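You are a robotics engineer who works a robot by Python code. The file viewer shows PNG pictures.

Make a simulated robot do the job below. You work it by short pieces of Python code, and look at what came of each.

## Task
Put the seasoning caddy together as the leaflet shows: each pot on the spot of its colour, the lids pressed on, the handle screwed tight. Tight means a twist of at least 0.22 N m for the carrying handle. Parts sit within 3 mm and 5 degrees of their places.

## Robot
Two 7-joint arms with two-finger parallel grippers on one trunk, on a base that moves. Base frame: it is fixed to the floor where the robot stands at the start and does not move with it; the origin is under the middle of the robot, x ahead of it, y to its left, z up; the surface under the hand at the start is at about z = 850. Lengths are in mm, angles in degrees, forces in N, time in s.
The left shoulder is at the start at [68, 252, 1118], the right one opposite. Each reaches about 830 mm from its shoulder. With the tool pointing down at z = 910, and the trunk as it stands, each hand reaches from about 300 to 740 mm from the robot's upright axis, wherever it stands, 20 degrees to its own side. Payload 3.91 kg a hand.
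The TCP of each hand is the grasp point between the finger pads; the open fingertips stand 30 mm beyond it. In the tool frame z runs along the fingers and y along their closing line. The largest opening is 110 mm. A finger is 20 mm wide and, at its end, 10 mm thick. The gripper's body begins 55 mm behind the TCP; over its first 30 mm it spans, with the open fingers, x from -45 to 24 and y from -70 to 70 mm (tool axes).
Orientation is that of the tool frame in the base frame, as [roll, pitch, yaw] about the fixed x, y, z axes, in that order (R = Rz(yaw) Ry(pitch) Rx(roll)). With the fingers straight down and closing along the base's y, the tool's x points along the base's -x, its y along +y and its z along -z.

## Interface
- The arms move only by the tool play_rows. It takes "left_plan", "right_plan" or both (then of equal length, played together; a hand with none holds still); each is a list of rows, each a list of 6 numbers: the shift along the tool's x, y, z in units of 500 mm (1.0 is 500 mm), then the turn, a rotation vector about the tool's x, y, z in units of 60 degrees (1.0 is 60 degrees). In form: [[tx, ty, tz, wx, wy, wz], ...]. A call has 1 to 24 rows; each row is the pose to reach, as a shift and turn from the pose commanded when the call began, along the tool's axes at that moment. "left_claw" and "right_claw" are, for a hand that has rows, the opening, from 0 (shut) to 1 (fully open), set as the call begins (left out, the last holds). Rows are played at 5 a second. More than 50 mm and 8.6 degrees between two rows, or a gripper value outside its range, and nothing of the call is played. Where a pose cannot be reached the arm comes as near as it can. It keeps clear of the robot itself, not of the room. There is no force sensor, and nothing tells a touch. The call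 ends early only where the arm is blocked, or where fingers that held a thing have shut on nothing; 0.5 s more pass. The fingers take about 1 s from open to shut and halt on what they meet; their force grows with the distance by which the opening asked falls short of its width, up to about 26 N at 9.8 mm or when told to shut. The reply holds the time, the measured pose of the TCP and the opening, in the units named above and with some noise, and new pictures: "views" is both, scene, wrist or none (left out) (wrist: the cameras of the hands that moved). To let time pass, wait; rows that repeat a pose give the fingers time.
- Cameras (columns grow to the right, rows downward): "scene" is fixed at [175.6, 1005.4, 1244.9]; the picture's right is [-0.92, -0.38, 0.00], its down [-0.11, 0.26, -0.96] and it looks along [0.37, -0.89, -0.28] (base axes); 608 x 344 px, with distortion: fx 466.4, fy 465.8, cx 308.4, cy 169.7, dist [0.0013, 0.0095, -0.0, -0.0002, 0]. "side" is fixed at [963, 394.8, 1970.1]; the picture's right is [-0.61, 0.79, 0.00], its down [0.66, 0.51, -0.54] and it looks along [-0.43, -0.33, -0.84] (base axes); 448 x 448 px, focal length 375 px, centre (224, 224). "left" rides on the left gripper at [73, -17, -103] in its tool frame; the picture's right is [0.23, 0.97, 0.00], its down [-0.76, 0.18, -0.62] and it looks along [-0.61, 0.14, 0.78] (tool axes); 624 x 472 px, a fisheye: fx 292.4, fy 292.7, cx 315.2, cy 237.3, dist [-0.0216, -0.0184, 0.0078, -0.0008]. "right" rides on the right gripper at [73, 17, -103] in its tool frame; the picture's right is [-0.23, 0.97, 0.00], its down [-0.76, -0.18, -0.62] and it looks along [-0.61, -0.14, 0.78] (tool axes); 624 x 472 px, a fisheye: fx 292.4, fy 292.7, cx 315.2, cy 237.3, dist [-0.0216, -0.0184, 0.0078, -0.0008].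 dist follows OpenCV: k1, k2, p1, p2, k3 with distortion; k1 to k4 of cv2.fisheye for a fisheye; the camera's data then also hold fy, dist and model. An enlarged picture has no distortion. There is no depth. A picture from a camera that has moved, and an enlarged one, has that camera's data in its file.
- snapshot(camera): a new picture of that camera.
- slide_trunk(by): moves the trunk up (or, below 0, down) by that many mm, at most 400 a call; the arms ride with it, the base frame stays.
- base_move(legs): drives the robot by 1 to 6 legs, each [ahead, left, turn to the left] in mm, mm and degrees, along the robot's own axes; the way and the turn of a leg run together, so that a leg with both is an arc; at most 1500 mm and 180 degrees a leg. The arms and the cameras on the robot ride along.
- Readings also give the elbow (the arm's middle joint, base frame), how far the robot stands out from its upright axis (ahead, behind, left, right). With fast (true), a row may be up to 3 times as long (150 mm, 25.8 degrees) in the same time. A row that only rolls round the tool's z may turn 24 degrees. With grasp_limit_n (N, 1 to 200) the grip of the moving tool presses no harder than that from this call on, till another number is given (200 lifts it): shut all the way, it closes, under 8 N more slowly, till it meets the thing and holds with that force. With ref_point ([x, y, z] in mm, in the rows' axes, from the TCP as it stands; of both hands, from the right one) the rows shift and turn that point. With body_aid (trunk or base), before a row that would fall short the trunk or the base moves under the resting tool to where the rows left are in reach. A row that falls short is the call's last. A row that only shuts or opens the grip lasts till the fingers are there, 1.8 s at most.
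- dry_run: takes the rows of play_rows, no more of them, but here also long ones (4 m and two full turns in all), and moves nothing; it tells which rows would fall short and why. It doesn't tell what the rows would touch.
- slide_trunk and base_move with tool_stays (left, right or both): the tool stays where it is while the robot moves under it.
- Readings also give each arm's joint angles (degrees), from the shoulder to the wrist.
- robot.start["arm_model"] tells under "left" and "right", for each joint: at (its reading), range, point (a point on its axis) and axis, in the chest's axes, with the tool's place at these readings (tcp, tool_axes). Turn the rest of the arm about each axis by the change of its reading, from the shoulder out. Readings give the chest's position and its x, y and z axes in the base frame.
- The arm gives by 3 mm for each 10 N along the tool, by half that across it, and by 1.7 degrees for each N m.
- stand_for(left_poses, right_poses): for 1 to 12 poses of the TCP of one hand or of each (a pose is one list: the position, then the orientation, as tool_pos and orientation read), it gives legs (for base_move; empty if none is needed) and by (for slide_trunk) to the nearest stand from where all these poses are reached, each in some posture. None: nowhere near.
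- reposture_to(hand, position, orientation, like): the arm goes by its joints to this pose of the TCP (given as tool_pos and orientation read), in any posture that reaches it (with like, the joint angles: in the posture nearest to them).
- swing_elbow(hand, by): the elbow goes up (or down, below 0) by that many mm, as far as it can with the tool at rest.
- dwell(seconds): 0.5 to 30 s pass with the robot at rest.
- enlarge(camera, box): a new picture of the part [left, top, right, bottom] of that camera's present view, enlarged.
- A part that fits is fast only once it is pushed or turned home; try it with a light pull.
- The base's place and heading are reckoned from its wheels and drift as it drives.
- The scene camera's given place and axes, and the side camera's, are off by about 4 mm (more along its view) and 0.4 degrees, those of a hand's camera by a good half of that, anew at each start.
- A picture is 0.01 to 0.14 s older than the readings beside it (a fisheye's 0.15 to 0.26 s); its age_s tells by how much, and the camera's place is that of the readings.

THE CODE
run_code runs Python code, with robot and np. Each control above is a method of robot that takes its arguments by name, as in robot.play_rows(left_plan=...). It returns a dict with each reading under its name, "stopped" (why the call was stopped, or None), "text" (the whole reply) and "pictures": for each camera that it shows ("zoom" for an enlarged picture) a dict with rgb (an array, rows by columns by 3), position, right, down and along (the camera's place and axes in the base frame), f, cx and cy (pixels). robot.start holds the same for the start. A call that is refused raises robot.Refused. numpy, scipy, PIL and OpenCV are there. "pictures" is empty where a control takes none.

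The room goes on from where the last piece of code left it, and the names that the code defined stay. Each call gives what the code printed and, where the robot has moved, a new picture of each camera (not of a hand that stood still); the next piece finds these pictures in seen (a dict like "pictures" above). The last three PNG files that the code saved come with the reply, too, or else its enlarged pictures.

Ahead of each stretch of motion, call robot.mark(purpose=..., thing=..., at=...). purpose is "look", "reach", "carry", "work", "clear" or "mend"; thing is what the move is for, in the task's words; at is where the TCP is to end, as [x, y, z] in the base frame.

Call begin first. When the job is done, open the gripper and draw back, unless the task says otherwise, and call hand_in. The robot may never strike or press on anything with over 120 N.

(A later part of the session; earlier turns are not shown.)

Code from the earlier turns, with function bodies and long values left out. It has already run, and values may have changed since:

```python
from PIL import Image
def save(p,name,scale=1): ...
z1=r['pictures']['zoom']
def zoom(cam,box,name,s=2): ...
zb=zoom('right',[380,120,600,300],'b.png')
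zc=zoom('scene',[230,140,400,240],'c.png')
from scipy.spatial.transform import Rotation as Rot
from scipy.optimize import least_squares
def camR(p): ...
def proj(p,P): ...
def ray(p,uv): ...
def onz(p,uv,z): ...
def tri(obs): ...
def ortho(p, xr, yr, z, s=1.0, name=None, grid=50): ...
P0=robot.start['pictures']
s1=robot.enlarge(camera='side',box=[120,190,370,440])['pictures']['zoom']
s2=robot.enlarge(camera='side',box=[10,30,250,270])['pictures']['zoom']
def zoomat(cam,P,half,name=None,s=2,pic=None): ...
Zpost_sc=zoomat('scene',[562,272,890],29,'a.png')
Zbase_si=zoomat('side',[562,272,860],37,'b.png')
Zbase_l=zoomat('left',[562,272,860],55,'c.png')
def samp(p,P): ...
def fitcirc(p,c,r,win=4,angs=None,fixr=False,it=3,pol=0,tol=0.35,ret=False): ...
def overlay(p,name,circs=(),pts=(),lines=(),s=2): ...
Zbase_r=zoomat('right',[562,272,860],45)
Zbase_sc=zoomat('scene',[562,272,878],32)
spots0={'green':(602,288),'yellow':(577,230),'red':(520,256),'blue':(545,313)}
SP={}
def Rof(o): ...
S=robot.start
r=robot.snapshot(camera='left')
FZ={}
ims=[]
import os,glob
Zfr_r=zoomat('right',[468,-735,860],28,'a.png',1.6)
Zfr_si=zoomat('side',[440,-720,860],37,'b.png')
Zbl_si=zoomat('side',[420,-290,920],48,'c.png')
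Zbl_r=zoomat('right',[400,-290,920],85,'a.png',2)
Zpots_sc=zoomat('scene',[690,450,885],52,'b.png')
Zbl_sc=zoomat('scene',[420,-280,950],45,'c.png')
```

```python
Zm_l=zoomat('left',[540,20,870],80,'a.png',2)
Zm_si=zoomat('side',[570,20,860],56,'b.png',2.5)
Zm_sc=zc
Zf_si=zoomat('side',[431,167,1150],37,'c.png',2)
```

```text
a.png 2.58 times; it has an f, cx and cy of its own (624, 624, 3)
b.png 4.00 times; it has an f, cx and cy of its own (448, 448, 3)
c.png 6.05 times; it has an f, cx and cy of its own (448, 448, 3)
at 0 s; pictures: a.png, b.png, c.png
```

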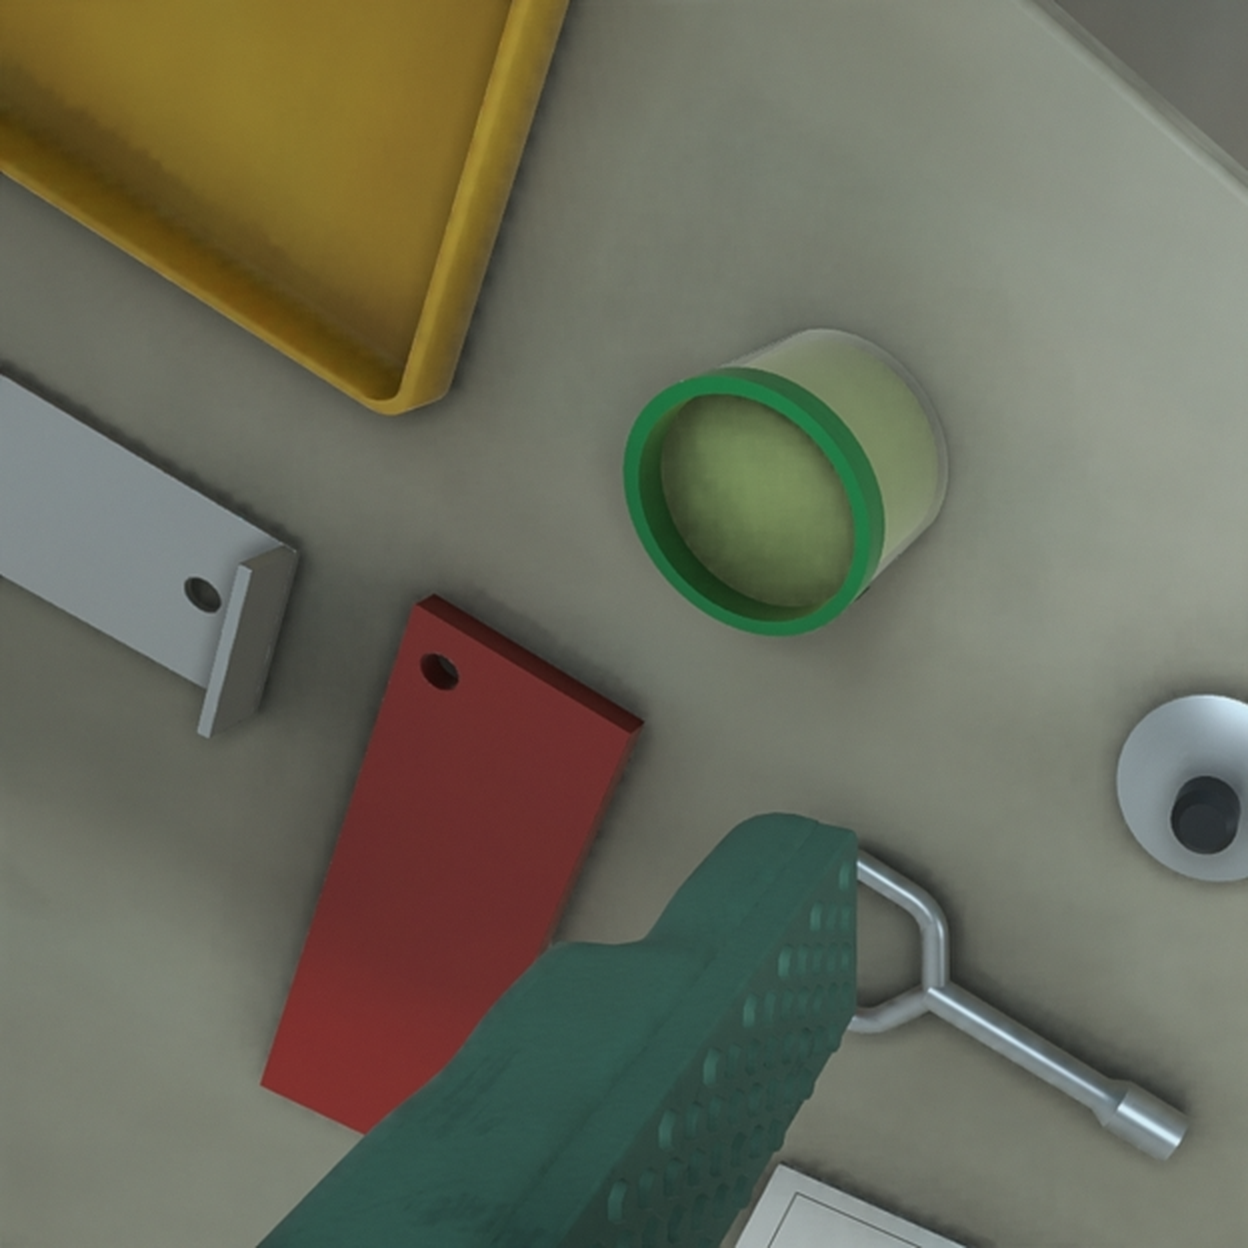

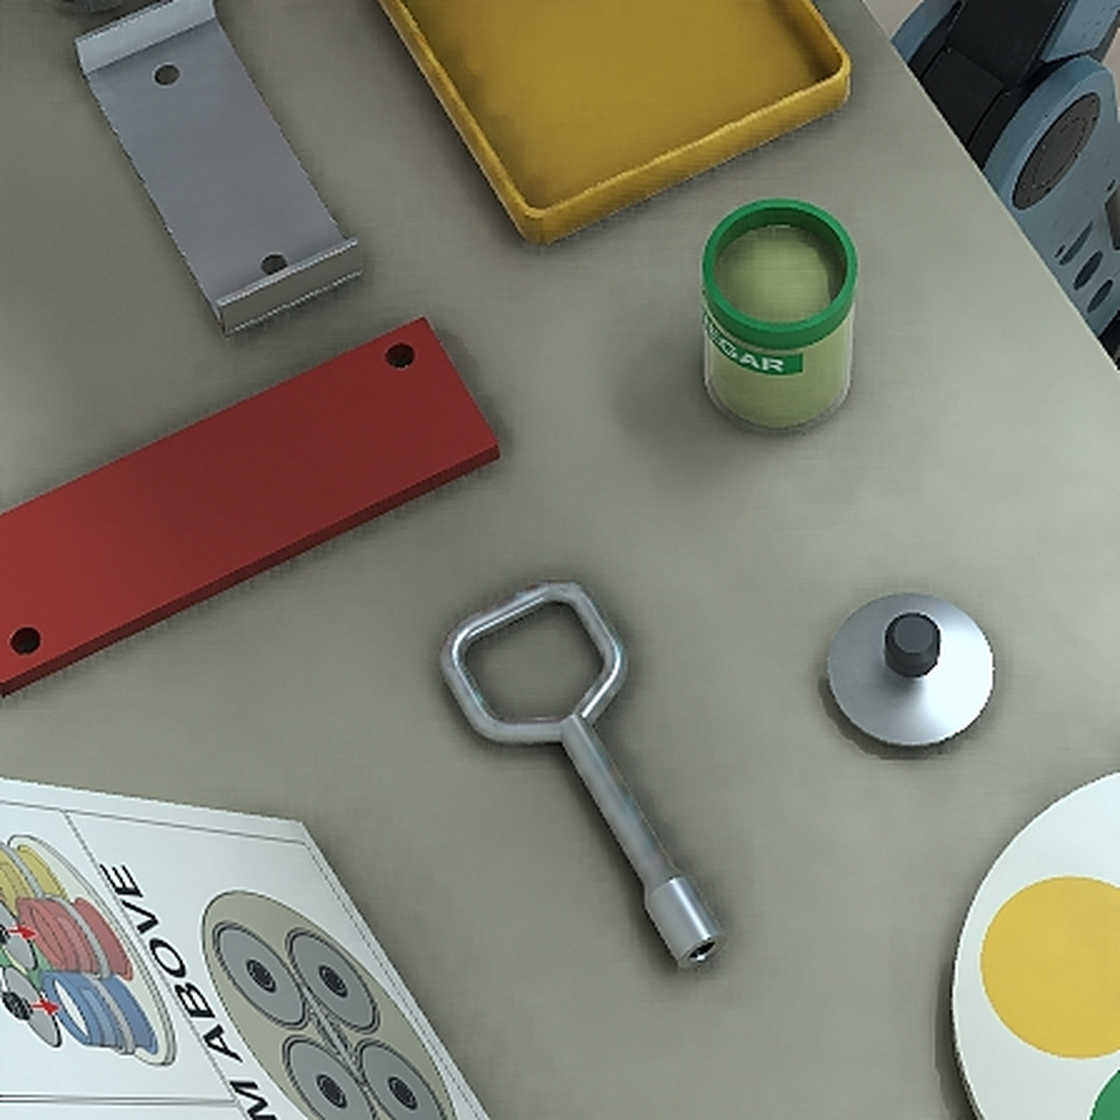

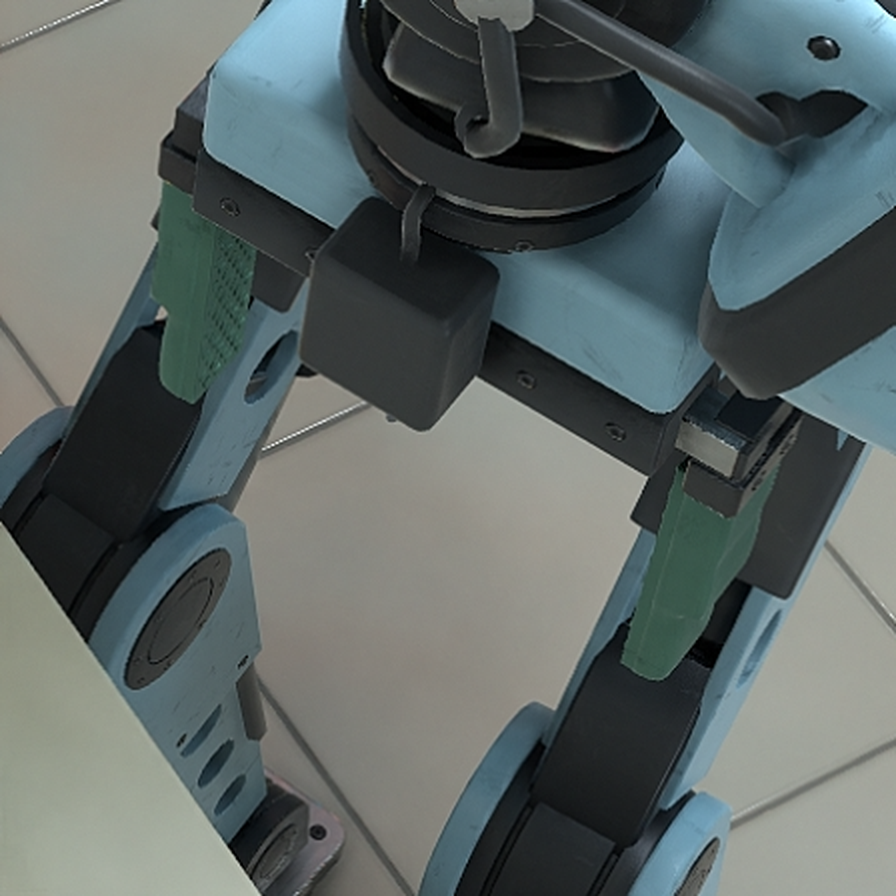

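```python
CUR=dict(robot.start); STAND=[0]
def pose(h,S=None):
    S=S or CUR; return np.array(S[h+'_tool_pos'],float),Rof(S[h+'_orientation'])
MOUNT={}
for h in('left','right'):
    p,R=pose(h); MOUNT[h]=(R.T@(P0[h]['position']-p),camR(P0[h])@R)
def tag(z,cam):
    z['cam']=cam; z['stand']=STAND[0]; z['tools']={h:pose(h) for h in('left','right')}; z['w']={h:CUR[h+'_width'] for h in('left','right')}; z['clock']=CUR['clock']
    return z
for z in (Zm_l,Zbase_l,FZ['left',1],FZ['left',-1],P0['left']): tag(z,'left')
for z in (Zbl_r,Zbase_r,Zfr_r,FZ['right',1],FZ['right',-1],P0['right']): tag(z,'right')
for z in (Zm_si,Zbl_si,Zbase_si,Zfr_si,Zf_si,P0['side'],s1,s2): tag(z,'side')
for z in (Zm_sc,Zbl_sc,Zbase_sc,Zpost_sc,Zpots_sc,P0['scene'],z1): tag(z,'scene')
CAL={c:np.zeros(6) for c in('left','right','scene','side')}   # shift (camera axes, mm), turn (camera axes, deg)
DR={0:np.zeros(3)}  # stand drift: true = Rz(a)(rep-piv)+piv+t
PIV=np.array([563,274,0.])
def drift(k,DR_=None):
    d=(DR_ or DR)[k]; Rz=Rot.from_euler('z',d[2],degrees=True).as_matrix(); return Rz,PIV-Rz@PIV+[d[0],d[1],0]
def campose(z,CAL_=None,DR_=None):
    c=(CAL_ or CAL)[z['cam']]; M=z.setdefault('_M',camR(z)); o=np.asarray(z['position'],float)+M.T@c[:3]; M=Rot.from_rotvec(np.radians(c[3:])).as_matrix()@M
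    if z['cam'] in('left','right'):
        Rz,t=drift(z['stand'],DR_); o=Rz@o+t; M=M@Rz.T
    return o,M
def C(z,stand=None):
    "corrected picture, in the reported frame of the given (present) stand"
    o,M=campose(z); Rz,t=drift(STAND[0] if stand is None else stand); o=Rz.T@(o-t); M=M@Rz
    q=dict(z); q.update(position=o,right=M[0],down=M[1],along=M[2],raw=z); return q
OBS=[]
def ob(z,name,uv,s=1,w=1):
    z=z.get('raw',z); d=ray(z,np.array(uv,float).reshape(2)/s)[0]@camR(z).T; OBS.append((z,name,d,w))
def obs(z,s,**k):
    for n,uv in k.items(): ob(z,n,uv,s)
obs(Zm_l,2,rh1=(440,671),ghB=(203,595),lf_in=(797,1193),rc1=(414,606),rc2=(261,1084))
obs(Zm_si,2.5,rh1=(399.5,355.5),rh2=(25,640),ghA=(167,74),ghB=(274,264),lf_in=(297,840),rc1=(425,317),knobB=(913,634))
obs(Zm_sc,2,rh1=(763,358),rh2=(420,289),ghA=(969,282),lf_in=(290,376),rc2=(482,259),knobB=(593.5,489))
obs(Zbl_r,2,nut1=(608,948),nut2=(777,996),ghA=(1224.5,964),pinN=(876,829),pinF=(387,742),tall=(985,499),sh1=(1064,926),sh2=(849,890))
obs(Zbl_si,2,nut1=(245,472.5),nut2=(274,559),ghA=(472,788.5),pinN=(519,385),pinF=(420,226),tall=(724,222),sh1=(517,498),sh2=(466,410))
obs(Zbl_sc,2,ghA=(339,636),pinN=(633,317),sh1=(526,357),bigknob=(845,238))
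obs(Zfr_si,2,bigknob=(90,127),dl=(668,622),dl2=(469,520)); obs(Zfr_r,1.6,dl=(948,266),dl2=(793,673))
obs(FZ['right',1],1.3,rh1=(164,284),rc1=(143,217))
obs(Zpost_sc,2,stud=(610,190),knobB=(1143,152)); obs(Zbase_si,2,stud=(481,375)); obs(Zbase_l,2,stud=(638,876)); obs(Zbase_r,1,stud=(326,384))
for (nm,k),(z,c,r) in SP.items(): ob(z,'sp_'+k,proj(z,c),w=2)
def tip(z,h,sx,sy,uv,s,w=1): ob(z,('tip',h,sx,sy),uv,s,w)
tip(FZ['left',-1],'left',1,-1,(538,211),1.3);tip(FZ['left',-1],'left',-1,-1,(537,445),1.3);tip(FZ['left',1],'left',1,1,(359,159),1.3);tip(FZ['left',1],'left',-1,1,(250,362),1.3)
tip(FZ['right',-1],'right',1,-1,(453,79),1.3);tip(FZ['right',-1],'right',-1,-1,(565,290),1.3);tip(FZ['right',1],'right',1,1,(316,111),1.3);tip(FZ['right',1],'right',-1,1,(315,358),1.3)
tip(Zf_si,'left',-1,1,(620,664),2,.7);tip(Zf_si,'left',-1,-1,(194,405),2,.7);tip(Zbl_si,'right',-1,1,(785,297),2,.7);tip(Zbl_si,'right',-1,-1,(527,144),2,.7)
PT={}; GEO=np.array([10.,30.,0.])
def BA(show=2.0):
    global GEO
    names=sorted({n for _,n,_,_ in OBS if isinstance(n,str)}); names=[n for n in names if len({tuple(np.round(z['position'],-1)) for z,m,_,_ in OBS if m==n})>1]
    O=[o for o in OBS if not isinstance(o[1],str) or o[1] in names]
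    for n in names:
        if n not in PT:
            A=np.zeros((3,3));b=np.zeros(3)
            for z,m,d,w in O:
                if m==n: o,M=campose(z); e=d@M; Q=np.eye(3)-np.outer(e,e);A+=Q;b+=Q@o
            PT[n]=np.linalg.solve(A,b)
    cams=list(CAL); st=[k for k in DR if k]
    x0=np.r_[np.concatenate([CAL[c] for c in cams]),GEO,np.ravel([DR[k] for k in st]),np.ravel([PT[n] for n in names])]
    def un(x):
        i=27+3*len(st)
        return {c:x[6*j:6*j+6] for j,c in enumerate(cams)},x[24:27],{0:np.zeros(3),**{k:x[27+3*j:30+3*j] for j,k in enumerate(st)}},dict(zip(names,x[i:].reshape(-1,3)))
    def res(x,rep=False):
        cal,g,dr,pt=un(x); out=[]; cache={}
        for z,n,d,w in O:
            if id(z) not in cache: cache[id(z)]=campose(z,cal,dr)
            o,M=cache[id(z)]
            if isinstance(n,str): X=pt[n]
            else:
                _,h,sx,sy=n; p,R=z['tools'][h]; X=p+R@[sx*g[0],sy*((110 if z['w'][h]>109 else z['w'][h])/2+g[2]),g[1]]; Rz,t=drift(z['stand'],dr); X=Rz@X+t
            q=M@(X-o); D=np.linalg.norm(q); e=(q/D-d)*D; sg=(0.25+0.0004*D)/w; out.append(e/sg)
            if rep and np.linalg.norm(e/sg)>show: print('  res',z['cam'],z['clock'],n,e.round(2))
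        for c in cams: out.append(cal[c]/(np.array([2,2,3,.25,.25,.25]) if c in('left','right') else np.array([3,3,6,.35,.35,.35])))
        out.append((g-[10,29.7,0])/[.4,.6,.4])
        for k in st: out.append(dr[k]/[30,30,3])
        sp=[pt[n][2] for n in pt if n.startswith('sp_')]; out.append((np.array(sp)-np.mean(sp))/0.05)
        return np.concatenate(out)
    s=least_squares(res,x0,loss='soft_l1',f_scale=1.5,max_nfev=25); cal,GEO,dr,pt=un(s.x); CAL.update(cal);DR.update(dr);PT.update(pt); res(s.x,True)
    print('cost',round(s.cost,1),'n',len(O),'geo',GEO); [print(' ',c,CAL[c]) for c in cams]; print(' drift',DR)
BA(1.5)
for n,v in PT.items(): print(n,v)
```

```text
res side 0.0 lf_in [ 1.38  1.12 -0.06]
cost 15.9 n 78 geo [ 9.77 29.72  0.68]
  left [ 0.17 -0.74 -1.4  -0.19  0.15 -0.18]
  right [-0.73  4.1   3.15 -0.06  0.13  0.  ]
  scene [ 0.38  0.79 -2.95 -0.27 -0.08  0.  ]
  side [ 1.07 -0.85  4.44 -0.16 -0.06 -0.25]
 drift {0: array([0., 0., 0.])}
bigknob [ 413.38 -918.32  880.75]
dl [ 438.26 -607.61  855.01]
dl2 [ 484.4  -615.54  937.76]
ghA [ 496.79 -216.17  852.19]
ghB [ 532.73 -133.51  852.4 ]
knobB [523.58 130.53 881.69]
lf_in [688.89  15.75 860.75]
nut1 [ 445.56 -382.49  867.5 ]
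nut2 [ 470.05 -342.5   867.59]
pinF [ 367.03 -340.29  971.56]
pinN [ 403.46 -257.12  971.71]
rc1 [520.13 -76.15 859.67]
rc2 [ 684.36 -148.55  859.51]
rh1 [536.53 -72.61 859.51]
rh2 [ 690.29 -101.1   859.62]
sh1 [ 435.74 -231.11  958.73]
sh2 [ 417.39 -272.28  959.72]
sp_blue [544.05 312.79 863.02]
sp_green [601.15 287.42 863.03]
sp_red [518.68 255.76 863.02]
sp_yellow [575.78 230.41 863.02]
stud [559.48 271.6  919.93]
tall [ 347.58 -199.05 1049.85]
at 0 s; pictures: none, as the robot has not moved
```

```python
def onv(p,uv,xy):
    "point of the ray on the vertical plane through xy facing the camera -> (lateral offset, z)"
    d=ray(p,uv)[0]; o=np.asarray(p['position']); n=np.r_[np.asarray(xy[:2])-o[:2],0]; n/=np.linalg.norm(n)
    X=o+d*((np.r_[xy[:2],0]-o)@n)/(d@n); return np.array([np.cross(n,X-np.r_[xy[:2],0])[2],X[2]])
B=np.mean([PT['sp_'+k] for k in spots0],0); print('base',B,[(k,np.linalg.norm(PT['sp_'+k]-B).round(2),np.degrees(np.arctan2(*(PT['sp_'+k]-B)[[1,0]])).round(2)) for k in spots0])
z=C(Zpost_sc)
for nm,uv in dict(cylL=(559,368),cylR=(670,360),sqLtop=(563,310),sqRtop=(663,306),sqLbot=(565,364),sqRbot=(665,360),studL=(587,250),studR=(636,250),top=(610,190)).items(): print(nm,onv(z,np.array(uv)/2,B))
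kb,_=tri([(C(Zm_si),np.array((913,634))/2.5),(z,np.array((1143,152))/2)]); print(kb,_)
for nm,uv in dict(kL_top=(1094,172),kR_top=(1192,168),kL_bot=(1095,214),kR_bot=(1191,213),nL=(1117,258),nR=(1169,258),discL=(999,288)).items(): print(nm,onv(z,np.array(uv)/2,kb))
def rim(zs,c0,r0,win=5,**k):
    o=[]
    for z in zs:
        z=C(z); c,r,n=fitcirc(z,c0,r0,win=win,**k); o.append((z,proj(z,c))); print('   ',z['cam'],c,r,n)
    return tri(o) if len(o)>1 else c
def zoomat(cam,P,half,name=None,s=2):
    p=tag(dict(P0[cam]),cam) if cam in('scene','side') else tag(robot.snapshot(camera=cam)['pictures'][cam],cam)
    u,v=proj(C(p),P)[0]; H,W=p['rgb'].shape[:2]
    hx,hy=(half*608/344,half) if cam=='scene' else (half,half)
    box=[float(max(0,u-hx)),float(max(0,v-hy)),float(min(W,u+hx)),float(min(H,v+hy))]
    r=robot.enlarge(camera=cam,box=[int(round(b)) for b in box]); z=tag(r['pictures']['zoom'],cam)
    if name: save(z,name,s)
    return z
Zy_si=zoomat('side',[773,402,900],37); Zr_si=zoomat('side',[612,500,900],37)
print('green',tri([(C(Zm_si),np.array((780,265))/2.5),(C(Zm_sc),np.array((886,300))/2)]))
print('blue',tri([(C(Zbl_si),np.array((378,569))/2),(C(Zbl_sc),np.array((445,427))/2),(C(Zbl_r),np.array((977,1040))/2)]))
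for z,c in((Zm_si,(460,28,922)),(Zm_l,(460,28,922)),(Zbl_r,(478,-274,922)),(Zy_si,(773,402,922)),(Zr_si,(615,498,922))):
    for r0 in (21.5,25): 
        try: print(z['cam'],r0,fitcirc(C(z),c,r0,win=2.5))
        except Exception as e: print(e)
ortho(C(Zfr_r),(380,560),(-820,-640),860,5,'a.png',10)
ortho(C(Zm_si),(560,680),(-10,160),856,7,'b.png',10)
ZlD=zoomat('side',[215,-700,860],37,'c.png')
```

```text
base [559.91 271.6  863.02] [('green', np.float64(44.17), np.float64(21.0)), ('yellow', np.float64(44.13), np.float64(-68.93)), ('red', np.float64(44.17), np.float64(-158.99)), ('blue', np.float64(44.14), np.float64(111.07))]
cylL [  8.8  889.57]
cylR [ -9.17 890.27]
sqLtop [  7.89 899.66]
sqRtop [ -8.23 899.74]
sqLbot [  7.81 890.23]
sqRbot [ -8.36 890.3 ]
studL [  3.78 909.91]
studR [ -4.09 909.62]
top [ -0.16 920.12]
[523.65 130.57 881.85] [0.1 0.1]
kL_top [  9.04 877.86]
kR_top [ -8.92 878.73]
kL_bot [  8.85 869.62]
kR_bot [ -8.78 869.9 ]
nL [  4.79 860.97]
nR [ -4.78 861.01]
discL [ 26.55 854.93]
green (array([459.95,  29.39, 921.53]), array([0., 0.]))
blue (array([ 473.59, -272.75,  920.45]), array([0.4, 0.3, 0.3]))
side 21.5 (array([460.03,  29.46, 922.  ]), np.float64(21.9), 111)
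side 25 (array([460.1 ,  29.46, 922.  ]), np.float64(24.98), 110)
left 21.5 (array([459.52,  29.76, 922.  ]), np.float64(21.94), 117)
left 25 (array([459.49,  29.76, 922.  ]), np.float64(24.99), 118)
right 21.5 (array([ 476.88, -273.08,  922.  ]), np.float64(22.4), 46)
right 25 (array([ 475.23, -274.37,  922.  ]), np.float64(23.43), 60)
side 21.5 (array([770.38, 399.73, 922.  ]), np.float64(21.91), 120)
side 25 (array([771.59, 401.1 , 922.  ]), np.float64(23.55), 61)
side 21.5 (array([611.57, 497.49, 922.  ]), np.float64(21.92), 120)
side 25 (array([614.93, 496.24, 922.  ]), np.float64(25.28), 75)
at 0 s; pictures: a.png, b.png, c.png
```

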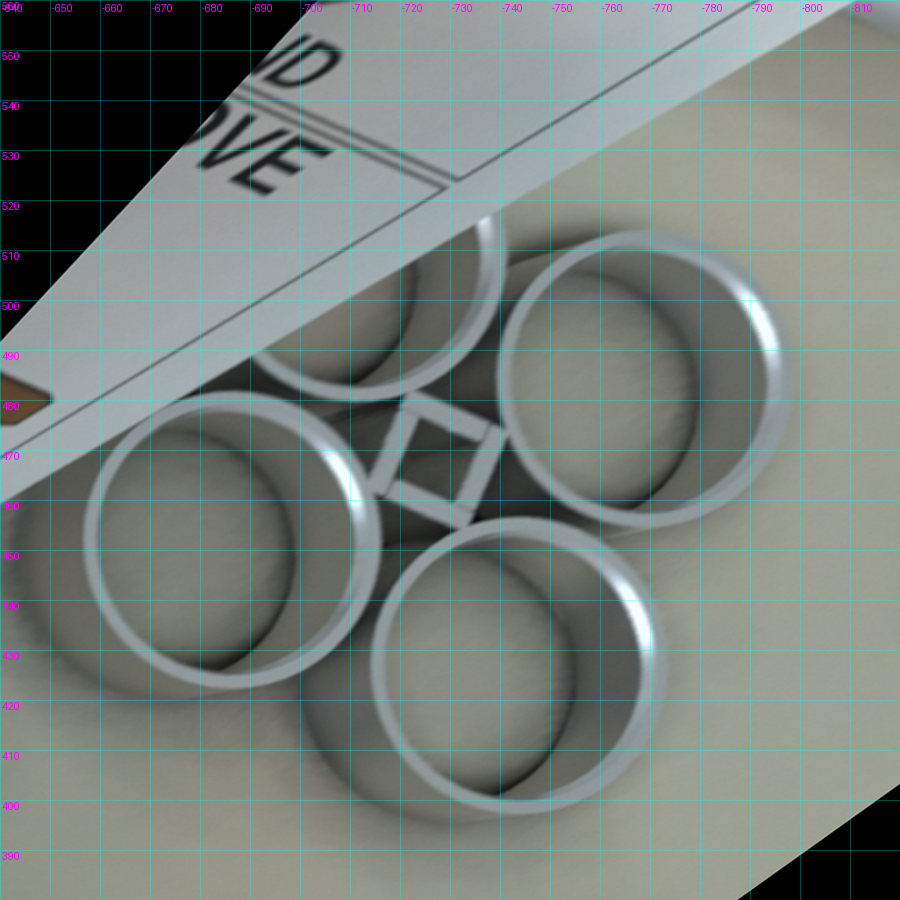

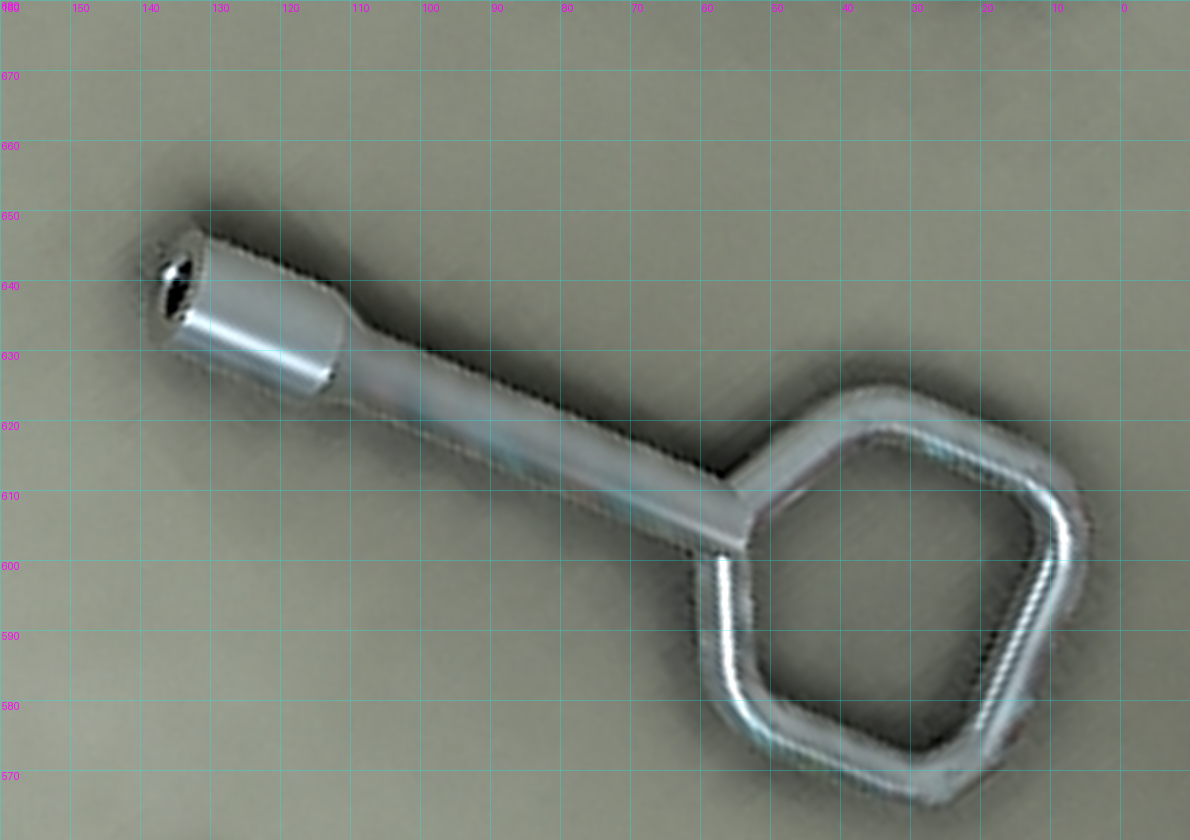

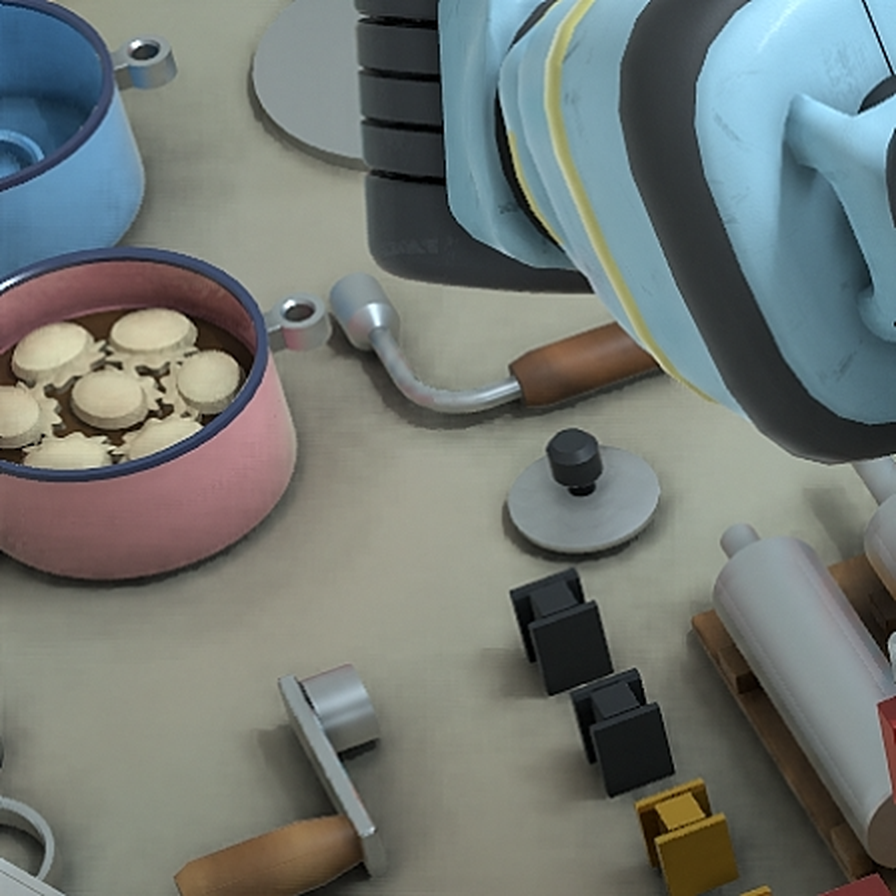

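```python
from scipy.spatial.transform import Slerp
def Rz(a): return Rot.from_euler('z',a,degrees=True).as_matrix()
RD=np.diag([-1.,1,-1])
def down(yaw): return Rz(yaw)@RD
def ang(A,B): return np.degrees(Rot.from_matrix(A.T@B).magnitude())
CMD={h:pose(h) for h in('left','right')}
def dense(start,wps,blend=40):
    P=[np.array(start[0],float)]+[np.array(w[0],float) for w in wps]; Rs=[start[1]]+[w[1] for w in wps]
    L=np.array([max(np.linalg.norm(P[i+1]-P[i]),ang(Rs[i],Rs[i+1])*5.8,1e-3) for i in range(len(P)-1)]); S=np.r_[0,np.cumsum(L)]
    sl=Slerp(S,Rot.from_matrix(Rs)); P=np.array(P)
    f=lambda s:(np.array([np.interp(s,S,P[:,k]) for k in range(3)]),sl(float(np.clip(s,0,S[-1]))))
    ss=np.linspace(0,S[-1],400); out=[]
    bl=[0]+[min(wps[i-1][2] if len(wps[i-1])>2 else blend,L[i-1]*(0.9 if i==1 else .5),L[i]*(0.9 if i==len(L)-1 else .5)) for i in range(1,len(L))]
    for s in ss:
        q=None
        for i in range(1,len(L)):
            b=bl[i]
            if b>0 and abs(s-S[i])<b:
                t=(s-S[i]+b)/(2*b); a,m,c=f(S[i]-b),f(S[i]),f(S[i]+b)
                q=((1-t)**2*a[0]+2*t*(1-t)*m[0]+t*t*c[0], m[1]*Rot.from_rotvec((1-t)**2*(m[1].inv()*a[1]).as_rotvec()+t*t*(m[1].inv()*c[1]).as_rotvec()))
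        out.append(q or f(s))
    return np.array([o[0] for o in out]),Rot.concatenate([o[1] for o in out])
def plan(start,wps,v=42,w=7.8,n=None,ramp=2.0,blend=40):
    P,Rs=dense(start,wps,blend)
    dt=np.maximum(np.linalg.norm(np.diff(P,axis=0),axis=1)/v,np.degrees((Rs[:-1].inv()*Rs[1:]).magnitude())/w)+1e-9; T=np.r_[0,np.cumsum(dt)]
    need=int(np.ceil(T[-1]+ramp)); n=max(n or 0,need); rp=min(ramp,n/2)
    tt=np.linspace(0,n,2000); vel=np.clip(np.minimum(tt,n-tt)/rp,0,1); s=np.cumsum(vel); s=(s-s[0])/(s[-1]-s[0])
    tq=np.clip(np.interp(np.arange(1,n+1),tt,s)*T[-1],0,T[-1]); sl=Slerp(T,Rs)
    return [(np.array([np.interp(t,T,P[:,k]) for k in range(3)]),sl(t).as_matrix()) for t in tq]
def rows(h,ps):
    p0,R0=CMD[h]; return [[float(x) for x in np.r_[R0.T@(p-p0)/500,np.degrees(Rot.from_matrix(R0.T@R).as_rotvec())/60]] for p,R in ps]
def upd(r):
    for k,v in r.items():
        if k not in('pictures','text'): CUR[k]=v
def report(hs=('left','right')):
    for h in hs:
        p,R=pose(h); print(h,'pos',p,'ori',CUR[h+'_orientation'],'w',CUR[h+'_width'],'| off cmd',p-CMD[h][0],np.degrees(Rot.from_matrix(R@CMD[h][1].T).as_rotvec()),'\n   q',np.array(CUR[h+'_joint angles']),'elbow',np.array(CUR[h+'_elbow']))
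def play(left=None,right=None,lw=None,rw=None,quiet=False,**kw):
    pl={h:x for h,x in(('left',left),('right',right)) if x}; n=max(map(len,pl.values()))
    for h in pl: pl[h]=list(pl[h])+[pl[h][-1]]*(n-len(pl[h]))
    for i in range(0,n,24):
        a={h+'_plan':rows(h,x[i:i+24]) for h,x in pl.items()}
        if i==0:
            if lw is not None: a['left_claw']=lw/110
            if rw is not None: a['right_claw']=rw/110
        r=robot.play_rows(**a,**kw); upd(r)
        for h,x in pl.items(): CMD[h]=x[i:i+24][-1]
        if r['stopped']:
            print('STOPPED',r['stopped'],r['text']); report(pl)
            for h in pl: CMD[h]=pose(h)
            return r
    if not quiet: print('t',CUR['clock'],'chest',CUR['chest position']); report(pl)
    return r
def go(h,wps,width=None,v=42,w=7.8,n=None,ramp=2.0,blend=40,**kw):
    ps=plan(CMD[h],wps,v,w,n,ramp,blend); print('rows',len(ps)); return play(**{h:ps,h[0]+'w':width},**kw)
def dry(h,ps):
    r=robot.dry_run(**{h+'_plan':rows(h,ps)}); print(r['text'])
AM=robot.start['arm_model']
def fk(h,q,chest=None):
    m=AM[h]; cp,cR=chest or (np.array(CUR['chest position']),np.array(CUR['chest axes']).T)
    R=cR.copy(); t=cp.copy(); pts=[];axs=[]
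    for i in range(7):
        a=np.array(m['axis'][i]);a/=np.linalg.norm(a); o=np.array(m['point'][i]); pts.append(R@o+t); axs.append(R@a)
        Ri=Rot.from_rotvec(a*np.radians(q[i]-m['at'][i])).as_matrix(); t=t+R@(o-Ri@o); R=R@Ri
    return R@np.array(m['tcp'])+t,R@np.array(m['tool_axes']).T,np.array(pts),np.array(axs)
def ik(h,q,p,R,chest=None):
    q=np.array(q,float); rg=np.array(AM[h]['range'])
    for k in range(60):
        P,Q,pts,axs=fk(h,q,chest); e=np.r_[(p-P)/300,Rot.from_matrix(R@Q.T).as_rotvec()]
        if np.linalg.norm(e)<1e-4: break
        J=np.r_[np.cross(axs,P-pts).T/300,axs.T]; W=np.ones(7)
        for _ in range(3):
            dq=np.degrees(W*(J.T@np.linalg.solve((J*W)@J.T+1e-4*np.eye(6),e))); bad=((q>=rg[:,1]-1e-6)&(dq>0))|((q<=rg[:,0]+1e-6)&(dq<0))
            if not bad.any(): break
            W[bad]=0
        q=np.clip(q+dq*min(1,8/max(abs(dq).max(),1e-9)),rg[:,0],rg[:,1])
    return q,np.linalg.norm(e)*300,pts
def sim(h,ps,q=None,chest=None,every=3):
    q=CUR[h+'_joint angles'] if q is None else q
    for i,(p,R) in enumerate(ps):
        q,e,pts=ik(h,q,p,R,chest)
        if i%every==every-1 or i==len(ps)-1 or e>1: print(i,p.round(0),'q',q.round(0),'err %.1f'%e,'elbow',pts[3].round(0))
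    return q
N_=np.array([np.cos(np.radians(-23.6)),np.sin(np.radians(-23.6)),0]);T_=np.cross([0,0,1],N_)
uv_=lambda P:np.array([N_[:2]@np.asarray(P)[:2],T_[:2]@np.asarray(P)[:2]])
print(fk('right',CUR['right_joint angles'])[:2])
FR=np.array([468,-727.5,0])
ps=plan(CMD['right'],[(FR+[-8,0,1140],down(21.3),110),(FR+[0,0,881],down(21.3))]); print(len(ps)); sim('right',ps); dry('right',ps)
tag(zb,'side')
# leaflet tops, rods, lids
def onplane(p,uv,o,n): d=ray(p,uv)[0]; c=np.asarray(p['position']); return c+d*((o-c)@n)/(d@n)
nl=-N_*np.cos(np.radians(30))+np.array([0,0,.5])
X=onplane(C(zb),np.array((88,422))/2,PT['dl'],nl); print('dough top R',X,uv_(X)); X=onplane(C(zb),np.array((257,835))/2,PT['dl'],nl); print('dough top L',X,uv_(X))
X=onplane(C(z1),np.array((864,32))/2,PT['lf_in'],nl); print('caddy top R',X,uv_(X)); X=onplane(C(z1),np.array((195,98))/2,PT['lf_in'],nl); print('caddy top L',X,uv_(X))
LD=onz(C(ZlD),np.array((572,442))/2,881.8); LC=onz(C(Zm_sc),np.array((243,197))/2,881.8); print('lidD',LD,uv_(LD),'lidC',LC,uv_(LC))
X=onz(C(zb),np.array((444,226))/2,855); print('rod',X,uv_(X),onv(C(zb),np.array((397,27))/2,X))
```

```text
(array([ 395.32, -172.64, 1149.17]), array([[-1.,  0.,  0.],
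       [ 0.,  1.,  0.],
       [-0.,  0., -1.]]))
21
2 [ 406. -254. 1148.] q [ 136.   52.  -71.  113.  -65.  115. -115.] err 0.0 elbow [ 280. -498. 1197.]
5 [ 420. -376. 1146.] q [ 148.   67.  -87.  106.  -69.  115. -144.] err 0.0 elbow [ 204. -547. 1196.]
8 [ 434. -498. 1144.] q [ 161.   73. -105.   92.  -77.  115. -172.] err 3.3 elbow [ 164. -562. 1197.]
9 [ 439. -539. 1143.] q [ 159.   75. -103.   91.  -79.  115. -172.] err 37.1 elbow [ 158. -567. 1188.]
10 [ 443. -579. 1143.] q [ 158.   76. -102.   91.  -82.  115. -172.] err 71.2 elbow [ 153. -570. 1181.]
11 [ 448. -620. 1142.] q [ 156.   78. -100.   89.  -85.  115. -172.] err 105.6 elbow [ 149. -572. 1175.]
12 [ 452. -660. 1136.] q [ 152.   79.  -96.   89.  -88.  115. -172.] err 139.1 elbow [ 146. -574. 1167.]
13 [ 457. -696. 1117.] q [ 141.   80.  -86.   88.  -92.  115. -172.] err 168.0 elbow [ 145. -576. 1153.]
14 [ 461. -719. 1084.] q [ 170.   80. -127.   90.  -92.  101. -172.] err 182.8 elbow [ 130. -577. 1169.]
15 [ 463. -727. 1044.] q [ 170.   76. -137.   86.  -92.   92. -172.] err 186.2 elbow [ 116. -582. 1148.]
16 [ 464. -728. 1003.] q [ 170.   76. -145.   87.  -93.   84. -172.] err 180.7 elbow [ 119. -582. 1147.]
17 [ 465. -728.  963.] q [ 170.   81. -147.   91.  -99.   81. -172.] err 173.1 elbow [ 129. -579. 1156.]
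18 [ 467. -728.  922.] q [ 157.   75. -147.   86.  -97.   70. -172.] err 167.9 elbow [ 125. -581. 1141.]
19 [ 468. -728.  891.] q [ 152.   74. -147.   84.  -97.   64. -172.] err 162.7 elbow [ 133. -580. 1139.]
20 [ 468. -728.  881.] q [ 150.   74. -147.   84.  -98.   63. -172.] err 161.2 elbow [ 133. -580. 1137.]
right hand would fall short: row 10, 11, 12, 13, 14, 15, 16, 17, 18, 19, 20, 21 (row 10: joint 6, 7 at its end (1 is at the shoulder); short by 42.0 mm and 2.0 degrees; another posture of the arm reaches the last pose; with body_aid the robot looks for a place from which the rows are in reach)
dough top R [539.96  16.7  583.52] [488.12 231.47]
dough top L [732.41  43.99 870.05] [653.54 333.53]
caddy top R [ 823.92  -42.01 1115.12] [771.82 291.36]
caddy top L [ 986.41  333.96 1112.32] [770.21 700.94]
lidD [ 199.91 -646.78  881.8 ] [ 442.12 -512.65] lidC [ 780.97 -124.14  881.8 ] [765.35 198.91]
rod [408.82  91.79 855.  ] [337.88 247.79] [ 68.6  756.49]
at 0 s; pictures: scene, side
```

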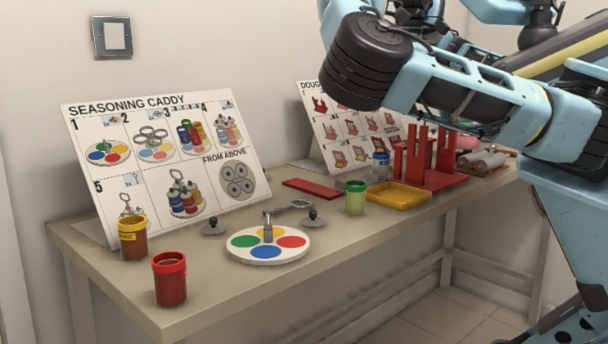

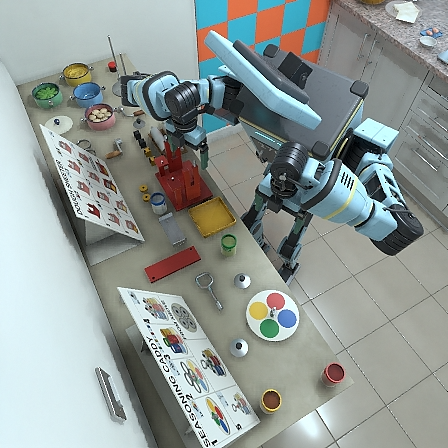

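```python
p=C(P0['side'])
for nm,uv in(('dough top R',(39.6,124.2)),('dough top L',(77.4,216.4))):
    X=onplane(p,uv,PT['dl'],nl); print(nm,X,uv_(X))
X=onz(p,(20+444/4.48,30+226/4.48),855); print('rod',X,uv_(X),onv(p,(20+397/4.48,30+27/4.48),X))
ps=plan(CMD['right'],[(FR+[-30,10,1125],down(-140),90),(FR+[0,0,945],down(-158.7))]); print(len(ps)); sim('right',ps+[(FR+[0,0,881],down(-158.7))],every=2); dry('right',ps[1::2]+[ps[-1],(FR+[0,0,881],down(-158.7))])
z=zoomat('side',[360,-165,1270],37,'a.png')
```

```text
dough top R [ 575.76 -666.34 1113.97] [ 794.37 -380.11]
dough top L [ 744.15 -281.46 1114.36] [794.6  40. ]
rod [  42.59 -934.83  855.  ] [ 413.28 -839.6 ] [  -6.4  1070.99]
24
1 [ 399. -203. 1148.] q [134.  44. -67. 113. -65. 115. -95.] err 0.0 elbow [ 314. -463. 1196.]
3 [ 404. -262. 1146.] q [136.  54. -71. 114. -65. 115. -89.] err 0.0 elbow [ 273. -504. 1194.]
5 [ 408. -322. 1143.] q [141.  62. -78. 112. -67. 115. -86.] err 0.0 elbow [ 232. -533. 1192.]
7 [ 413. -382. 1140.] q [147.  69. -86. 108. -69. 115. -82.] err 0.0 elbow [ 196. -552. 1191.]
9 [ 417. -442. 1137.] q [155.  73. -97. 102. -73. 115. -79.] err 0.0 elbow [ 169. -563. 1189.]
11 [ 422. -502. 1135.] q [ 162.   75. -107.   94.  -77.  115.  -76.] err 0.0 elbow [ 153. -568. 1189.]
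13 [ 426. -562. 1132.] q [ 165.   76. -111.   84.  -82.  115.  -72.] err 0.0 elbow [ 148. -569. 1188.]
15 [ 431. -622. 1129.] q [ 164.   75. -113.   71.  -86.  114.  -70.] err 0.0 elbow [ 155. -566. 1192.]
17 [ 436. -680. 1123.] q [ 161.   70. -115.   54.  -89.  111.  -68.] err 0.0 elbow [ 175. -557. 1202.]
19 [ 448. -719. 1067.] q [ 152.   68. -116.   43.  -86.  102.  -62.] err 0.0 elbow [ 197. -552. 1188.]
21 [ 461. -725.  986.] q [ 141.   69. -117.   42.  -81.   92.  -54.] err 0.0 elbow [ 205. -554. 1160.]
23 [ 468. -728.  945.] q [ 134.   68. -117.   40.  -77.   87.  -51.] err 0.0 elbow [ 215. -551. 1146.]
24 [ 468. -728.  881.] q [ 125.   67. -117.   39.  -72.   79.  -52.] err 0.0 elbow [ 221. -549. 1121.]
every row is in reach
at 0 s; pictures: scene, side, a.png
```

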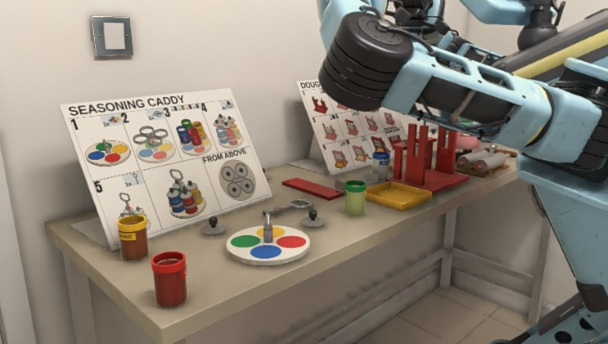

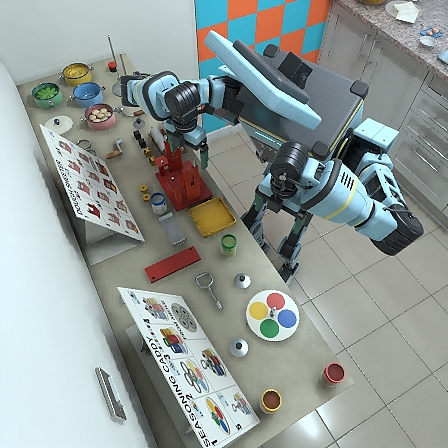

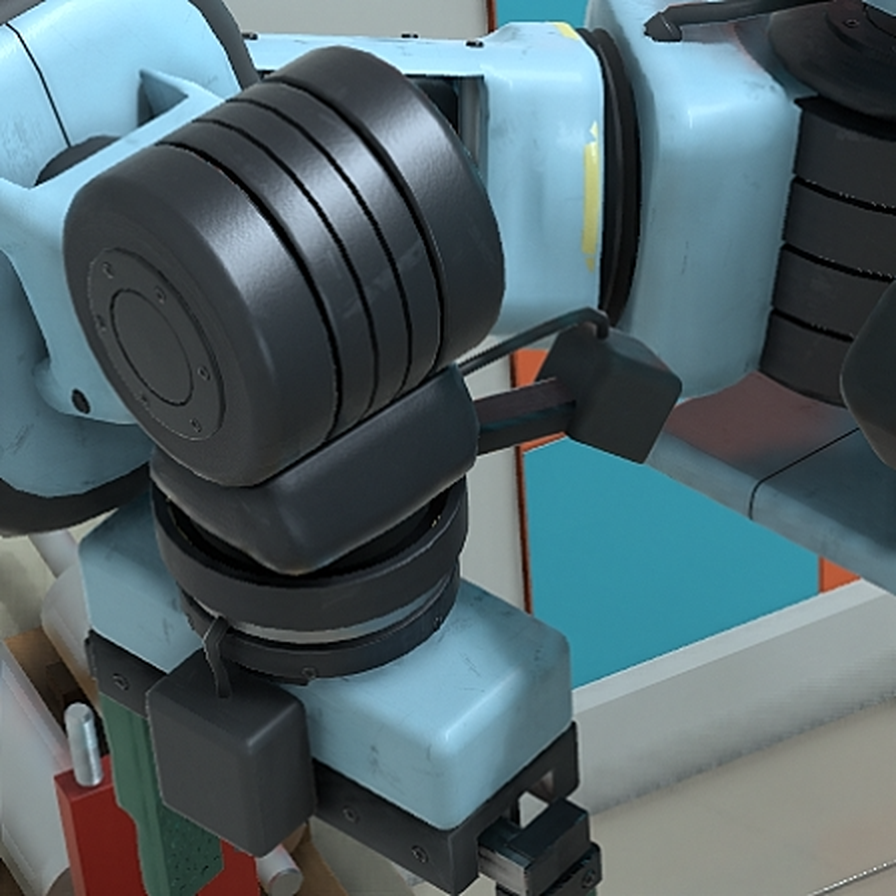

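```python
robot.mark(purpose='reach',thing='ring frame of the caddy',at=[468,-727.5,881.5])
r=play(right=ps,rw=66); print(r['text'])
Zfr2=zoomat('right',FR+[0,0,860],100,'a.png',2)
p,R=pose('right'); print(R.T@(Zfr2['position']-p),MOUNT['right'][0], np.degrees(Rot.from_matrix((camR(Zfr2)@R).T@MOUNT['right'][1]).as_rotvec()))
```

```text
t 5.2 chest [48.9, -0.9, 1127.2]
right pos [ 468.5 -727.6  944.5] ori [-179.9, 0.2, 21.3] w 66.6 | off cmd [ 0.5 -0.1 -0.5] [ 0.02  0.22 -0.  ] 
   q [ 130.3   68.6 -108.7   40.2  -81.4   88.5  -50.5] elbow [ 216.  -552.4 1139.9]
clock: 5.2
left_tool_pos: [431.5, 167.2, 1164.6]
left_orientation: [180.0, 0.0, -180.0]
left_width: 109.7
left_joint angles: [135.9, 36.0, -69.6, 103.9, 113.1, -115.2, 75.8]
left_elbow: [337.0, 424.5, 1211.3]
right_tool_pos: [468.5, -727.6, 944.5]
right_orientation: [-179.9, 0.2, 21.3]
right_width: 66.6
right_joint angles: [130.3, 68.6, -108.7, 40.2, -81.4, 88.5, -50.5]
right_elbow: [216.0, -552.4, 1139.9]
right joints allow a turn about the tool's z of: [220.0, -120.0]
trunk travel left (down, up): [-382.0, 133.0]
robot x, y, heading: [-1.0, -7.4, -0.1]
stands out: [567.0, 297.0, 498.0, 788.0]
chest position: [48.9, -0.9, 1127.2]
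chest axes: [[0.8796, 0.0, -0.4758], [0.0, 1.0, 0.0], [0.4758, 0.0, 0.8796]]
[  72.86   15.49 -101.28] [  74.03   19.05 -102.07] [-0.01  0.13 -0.04]
at 5 s; pictures: scene, right, side, a.png
```

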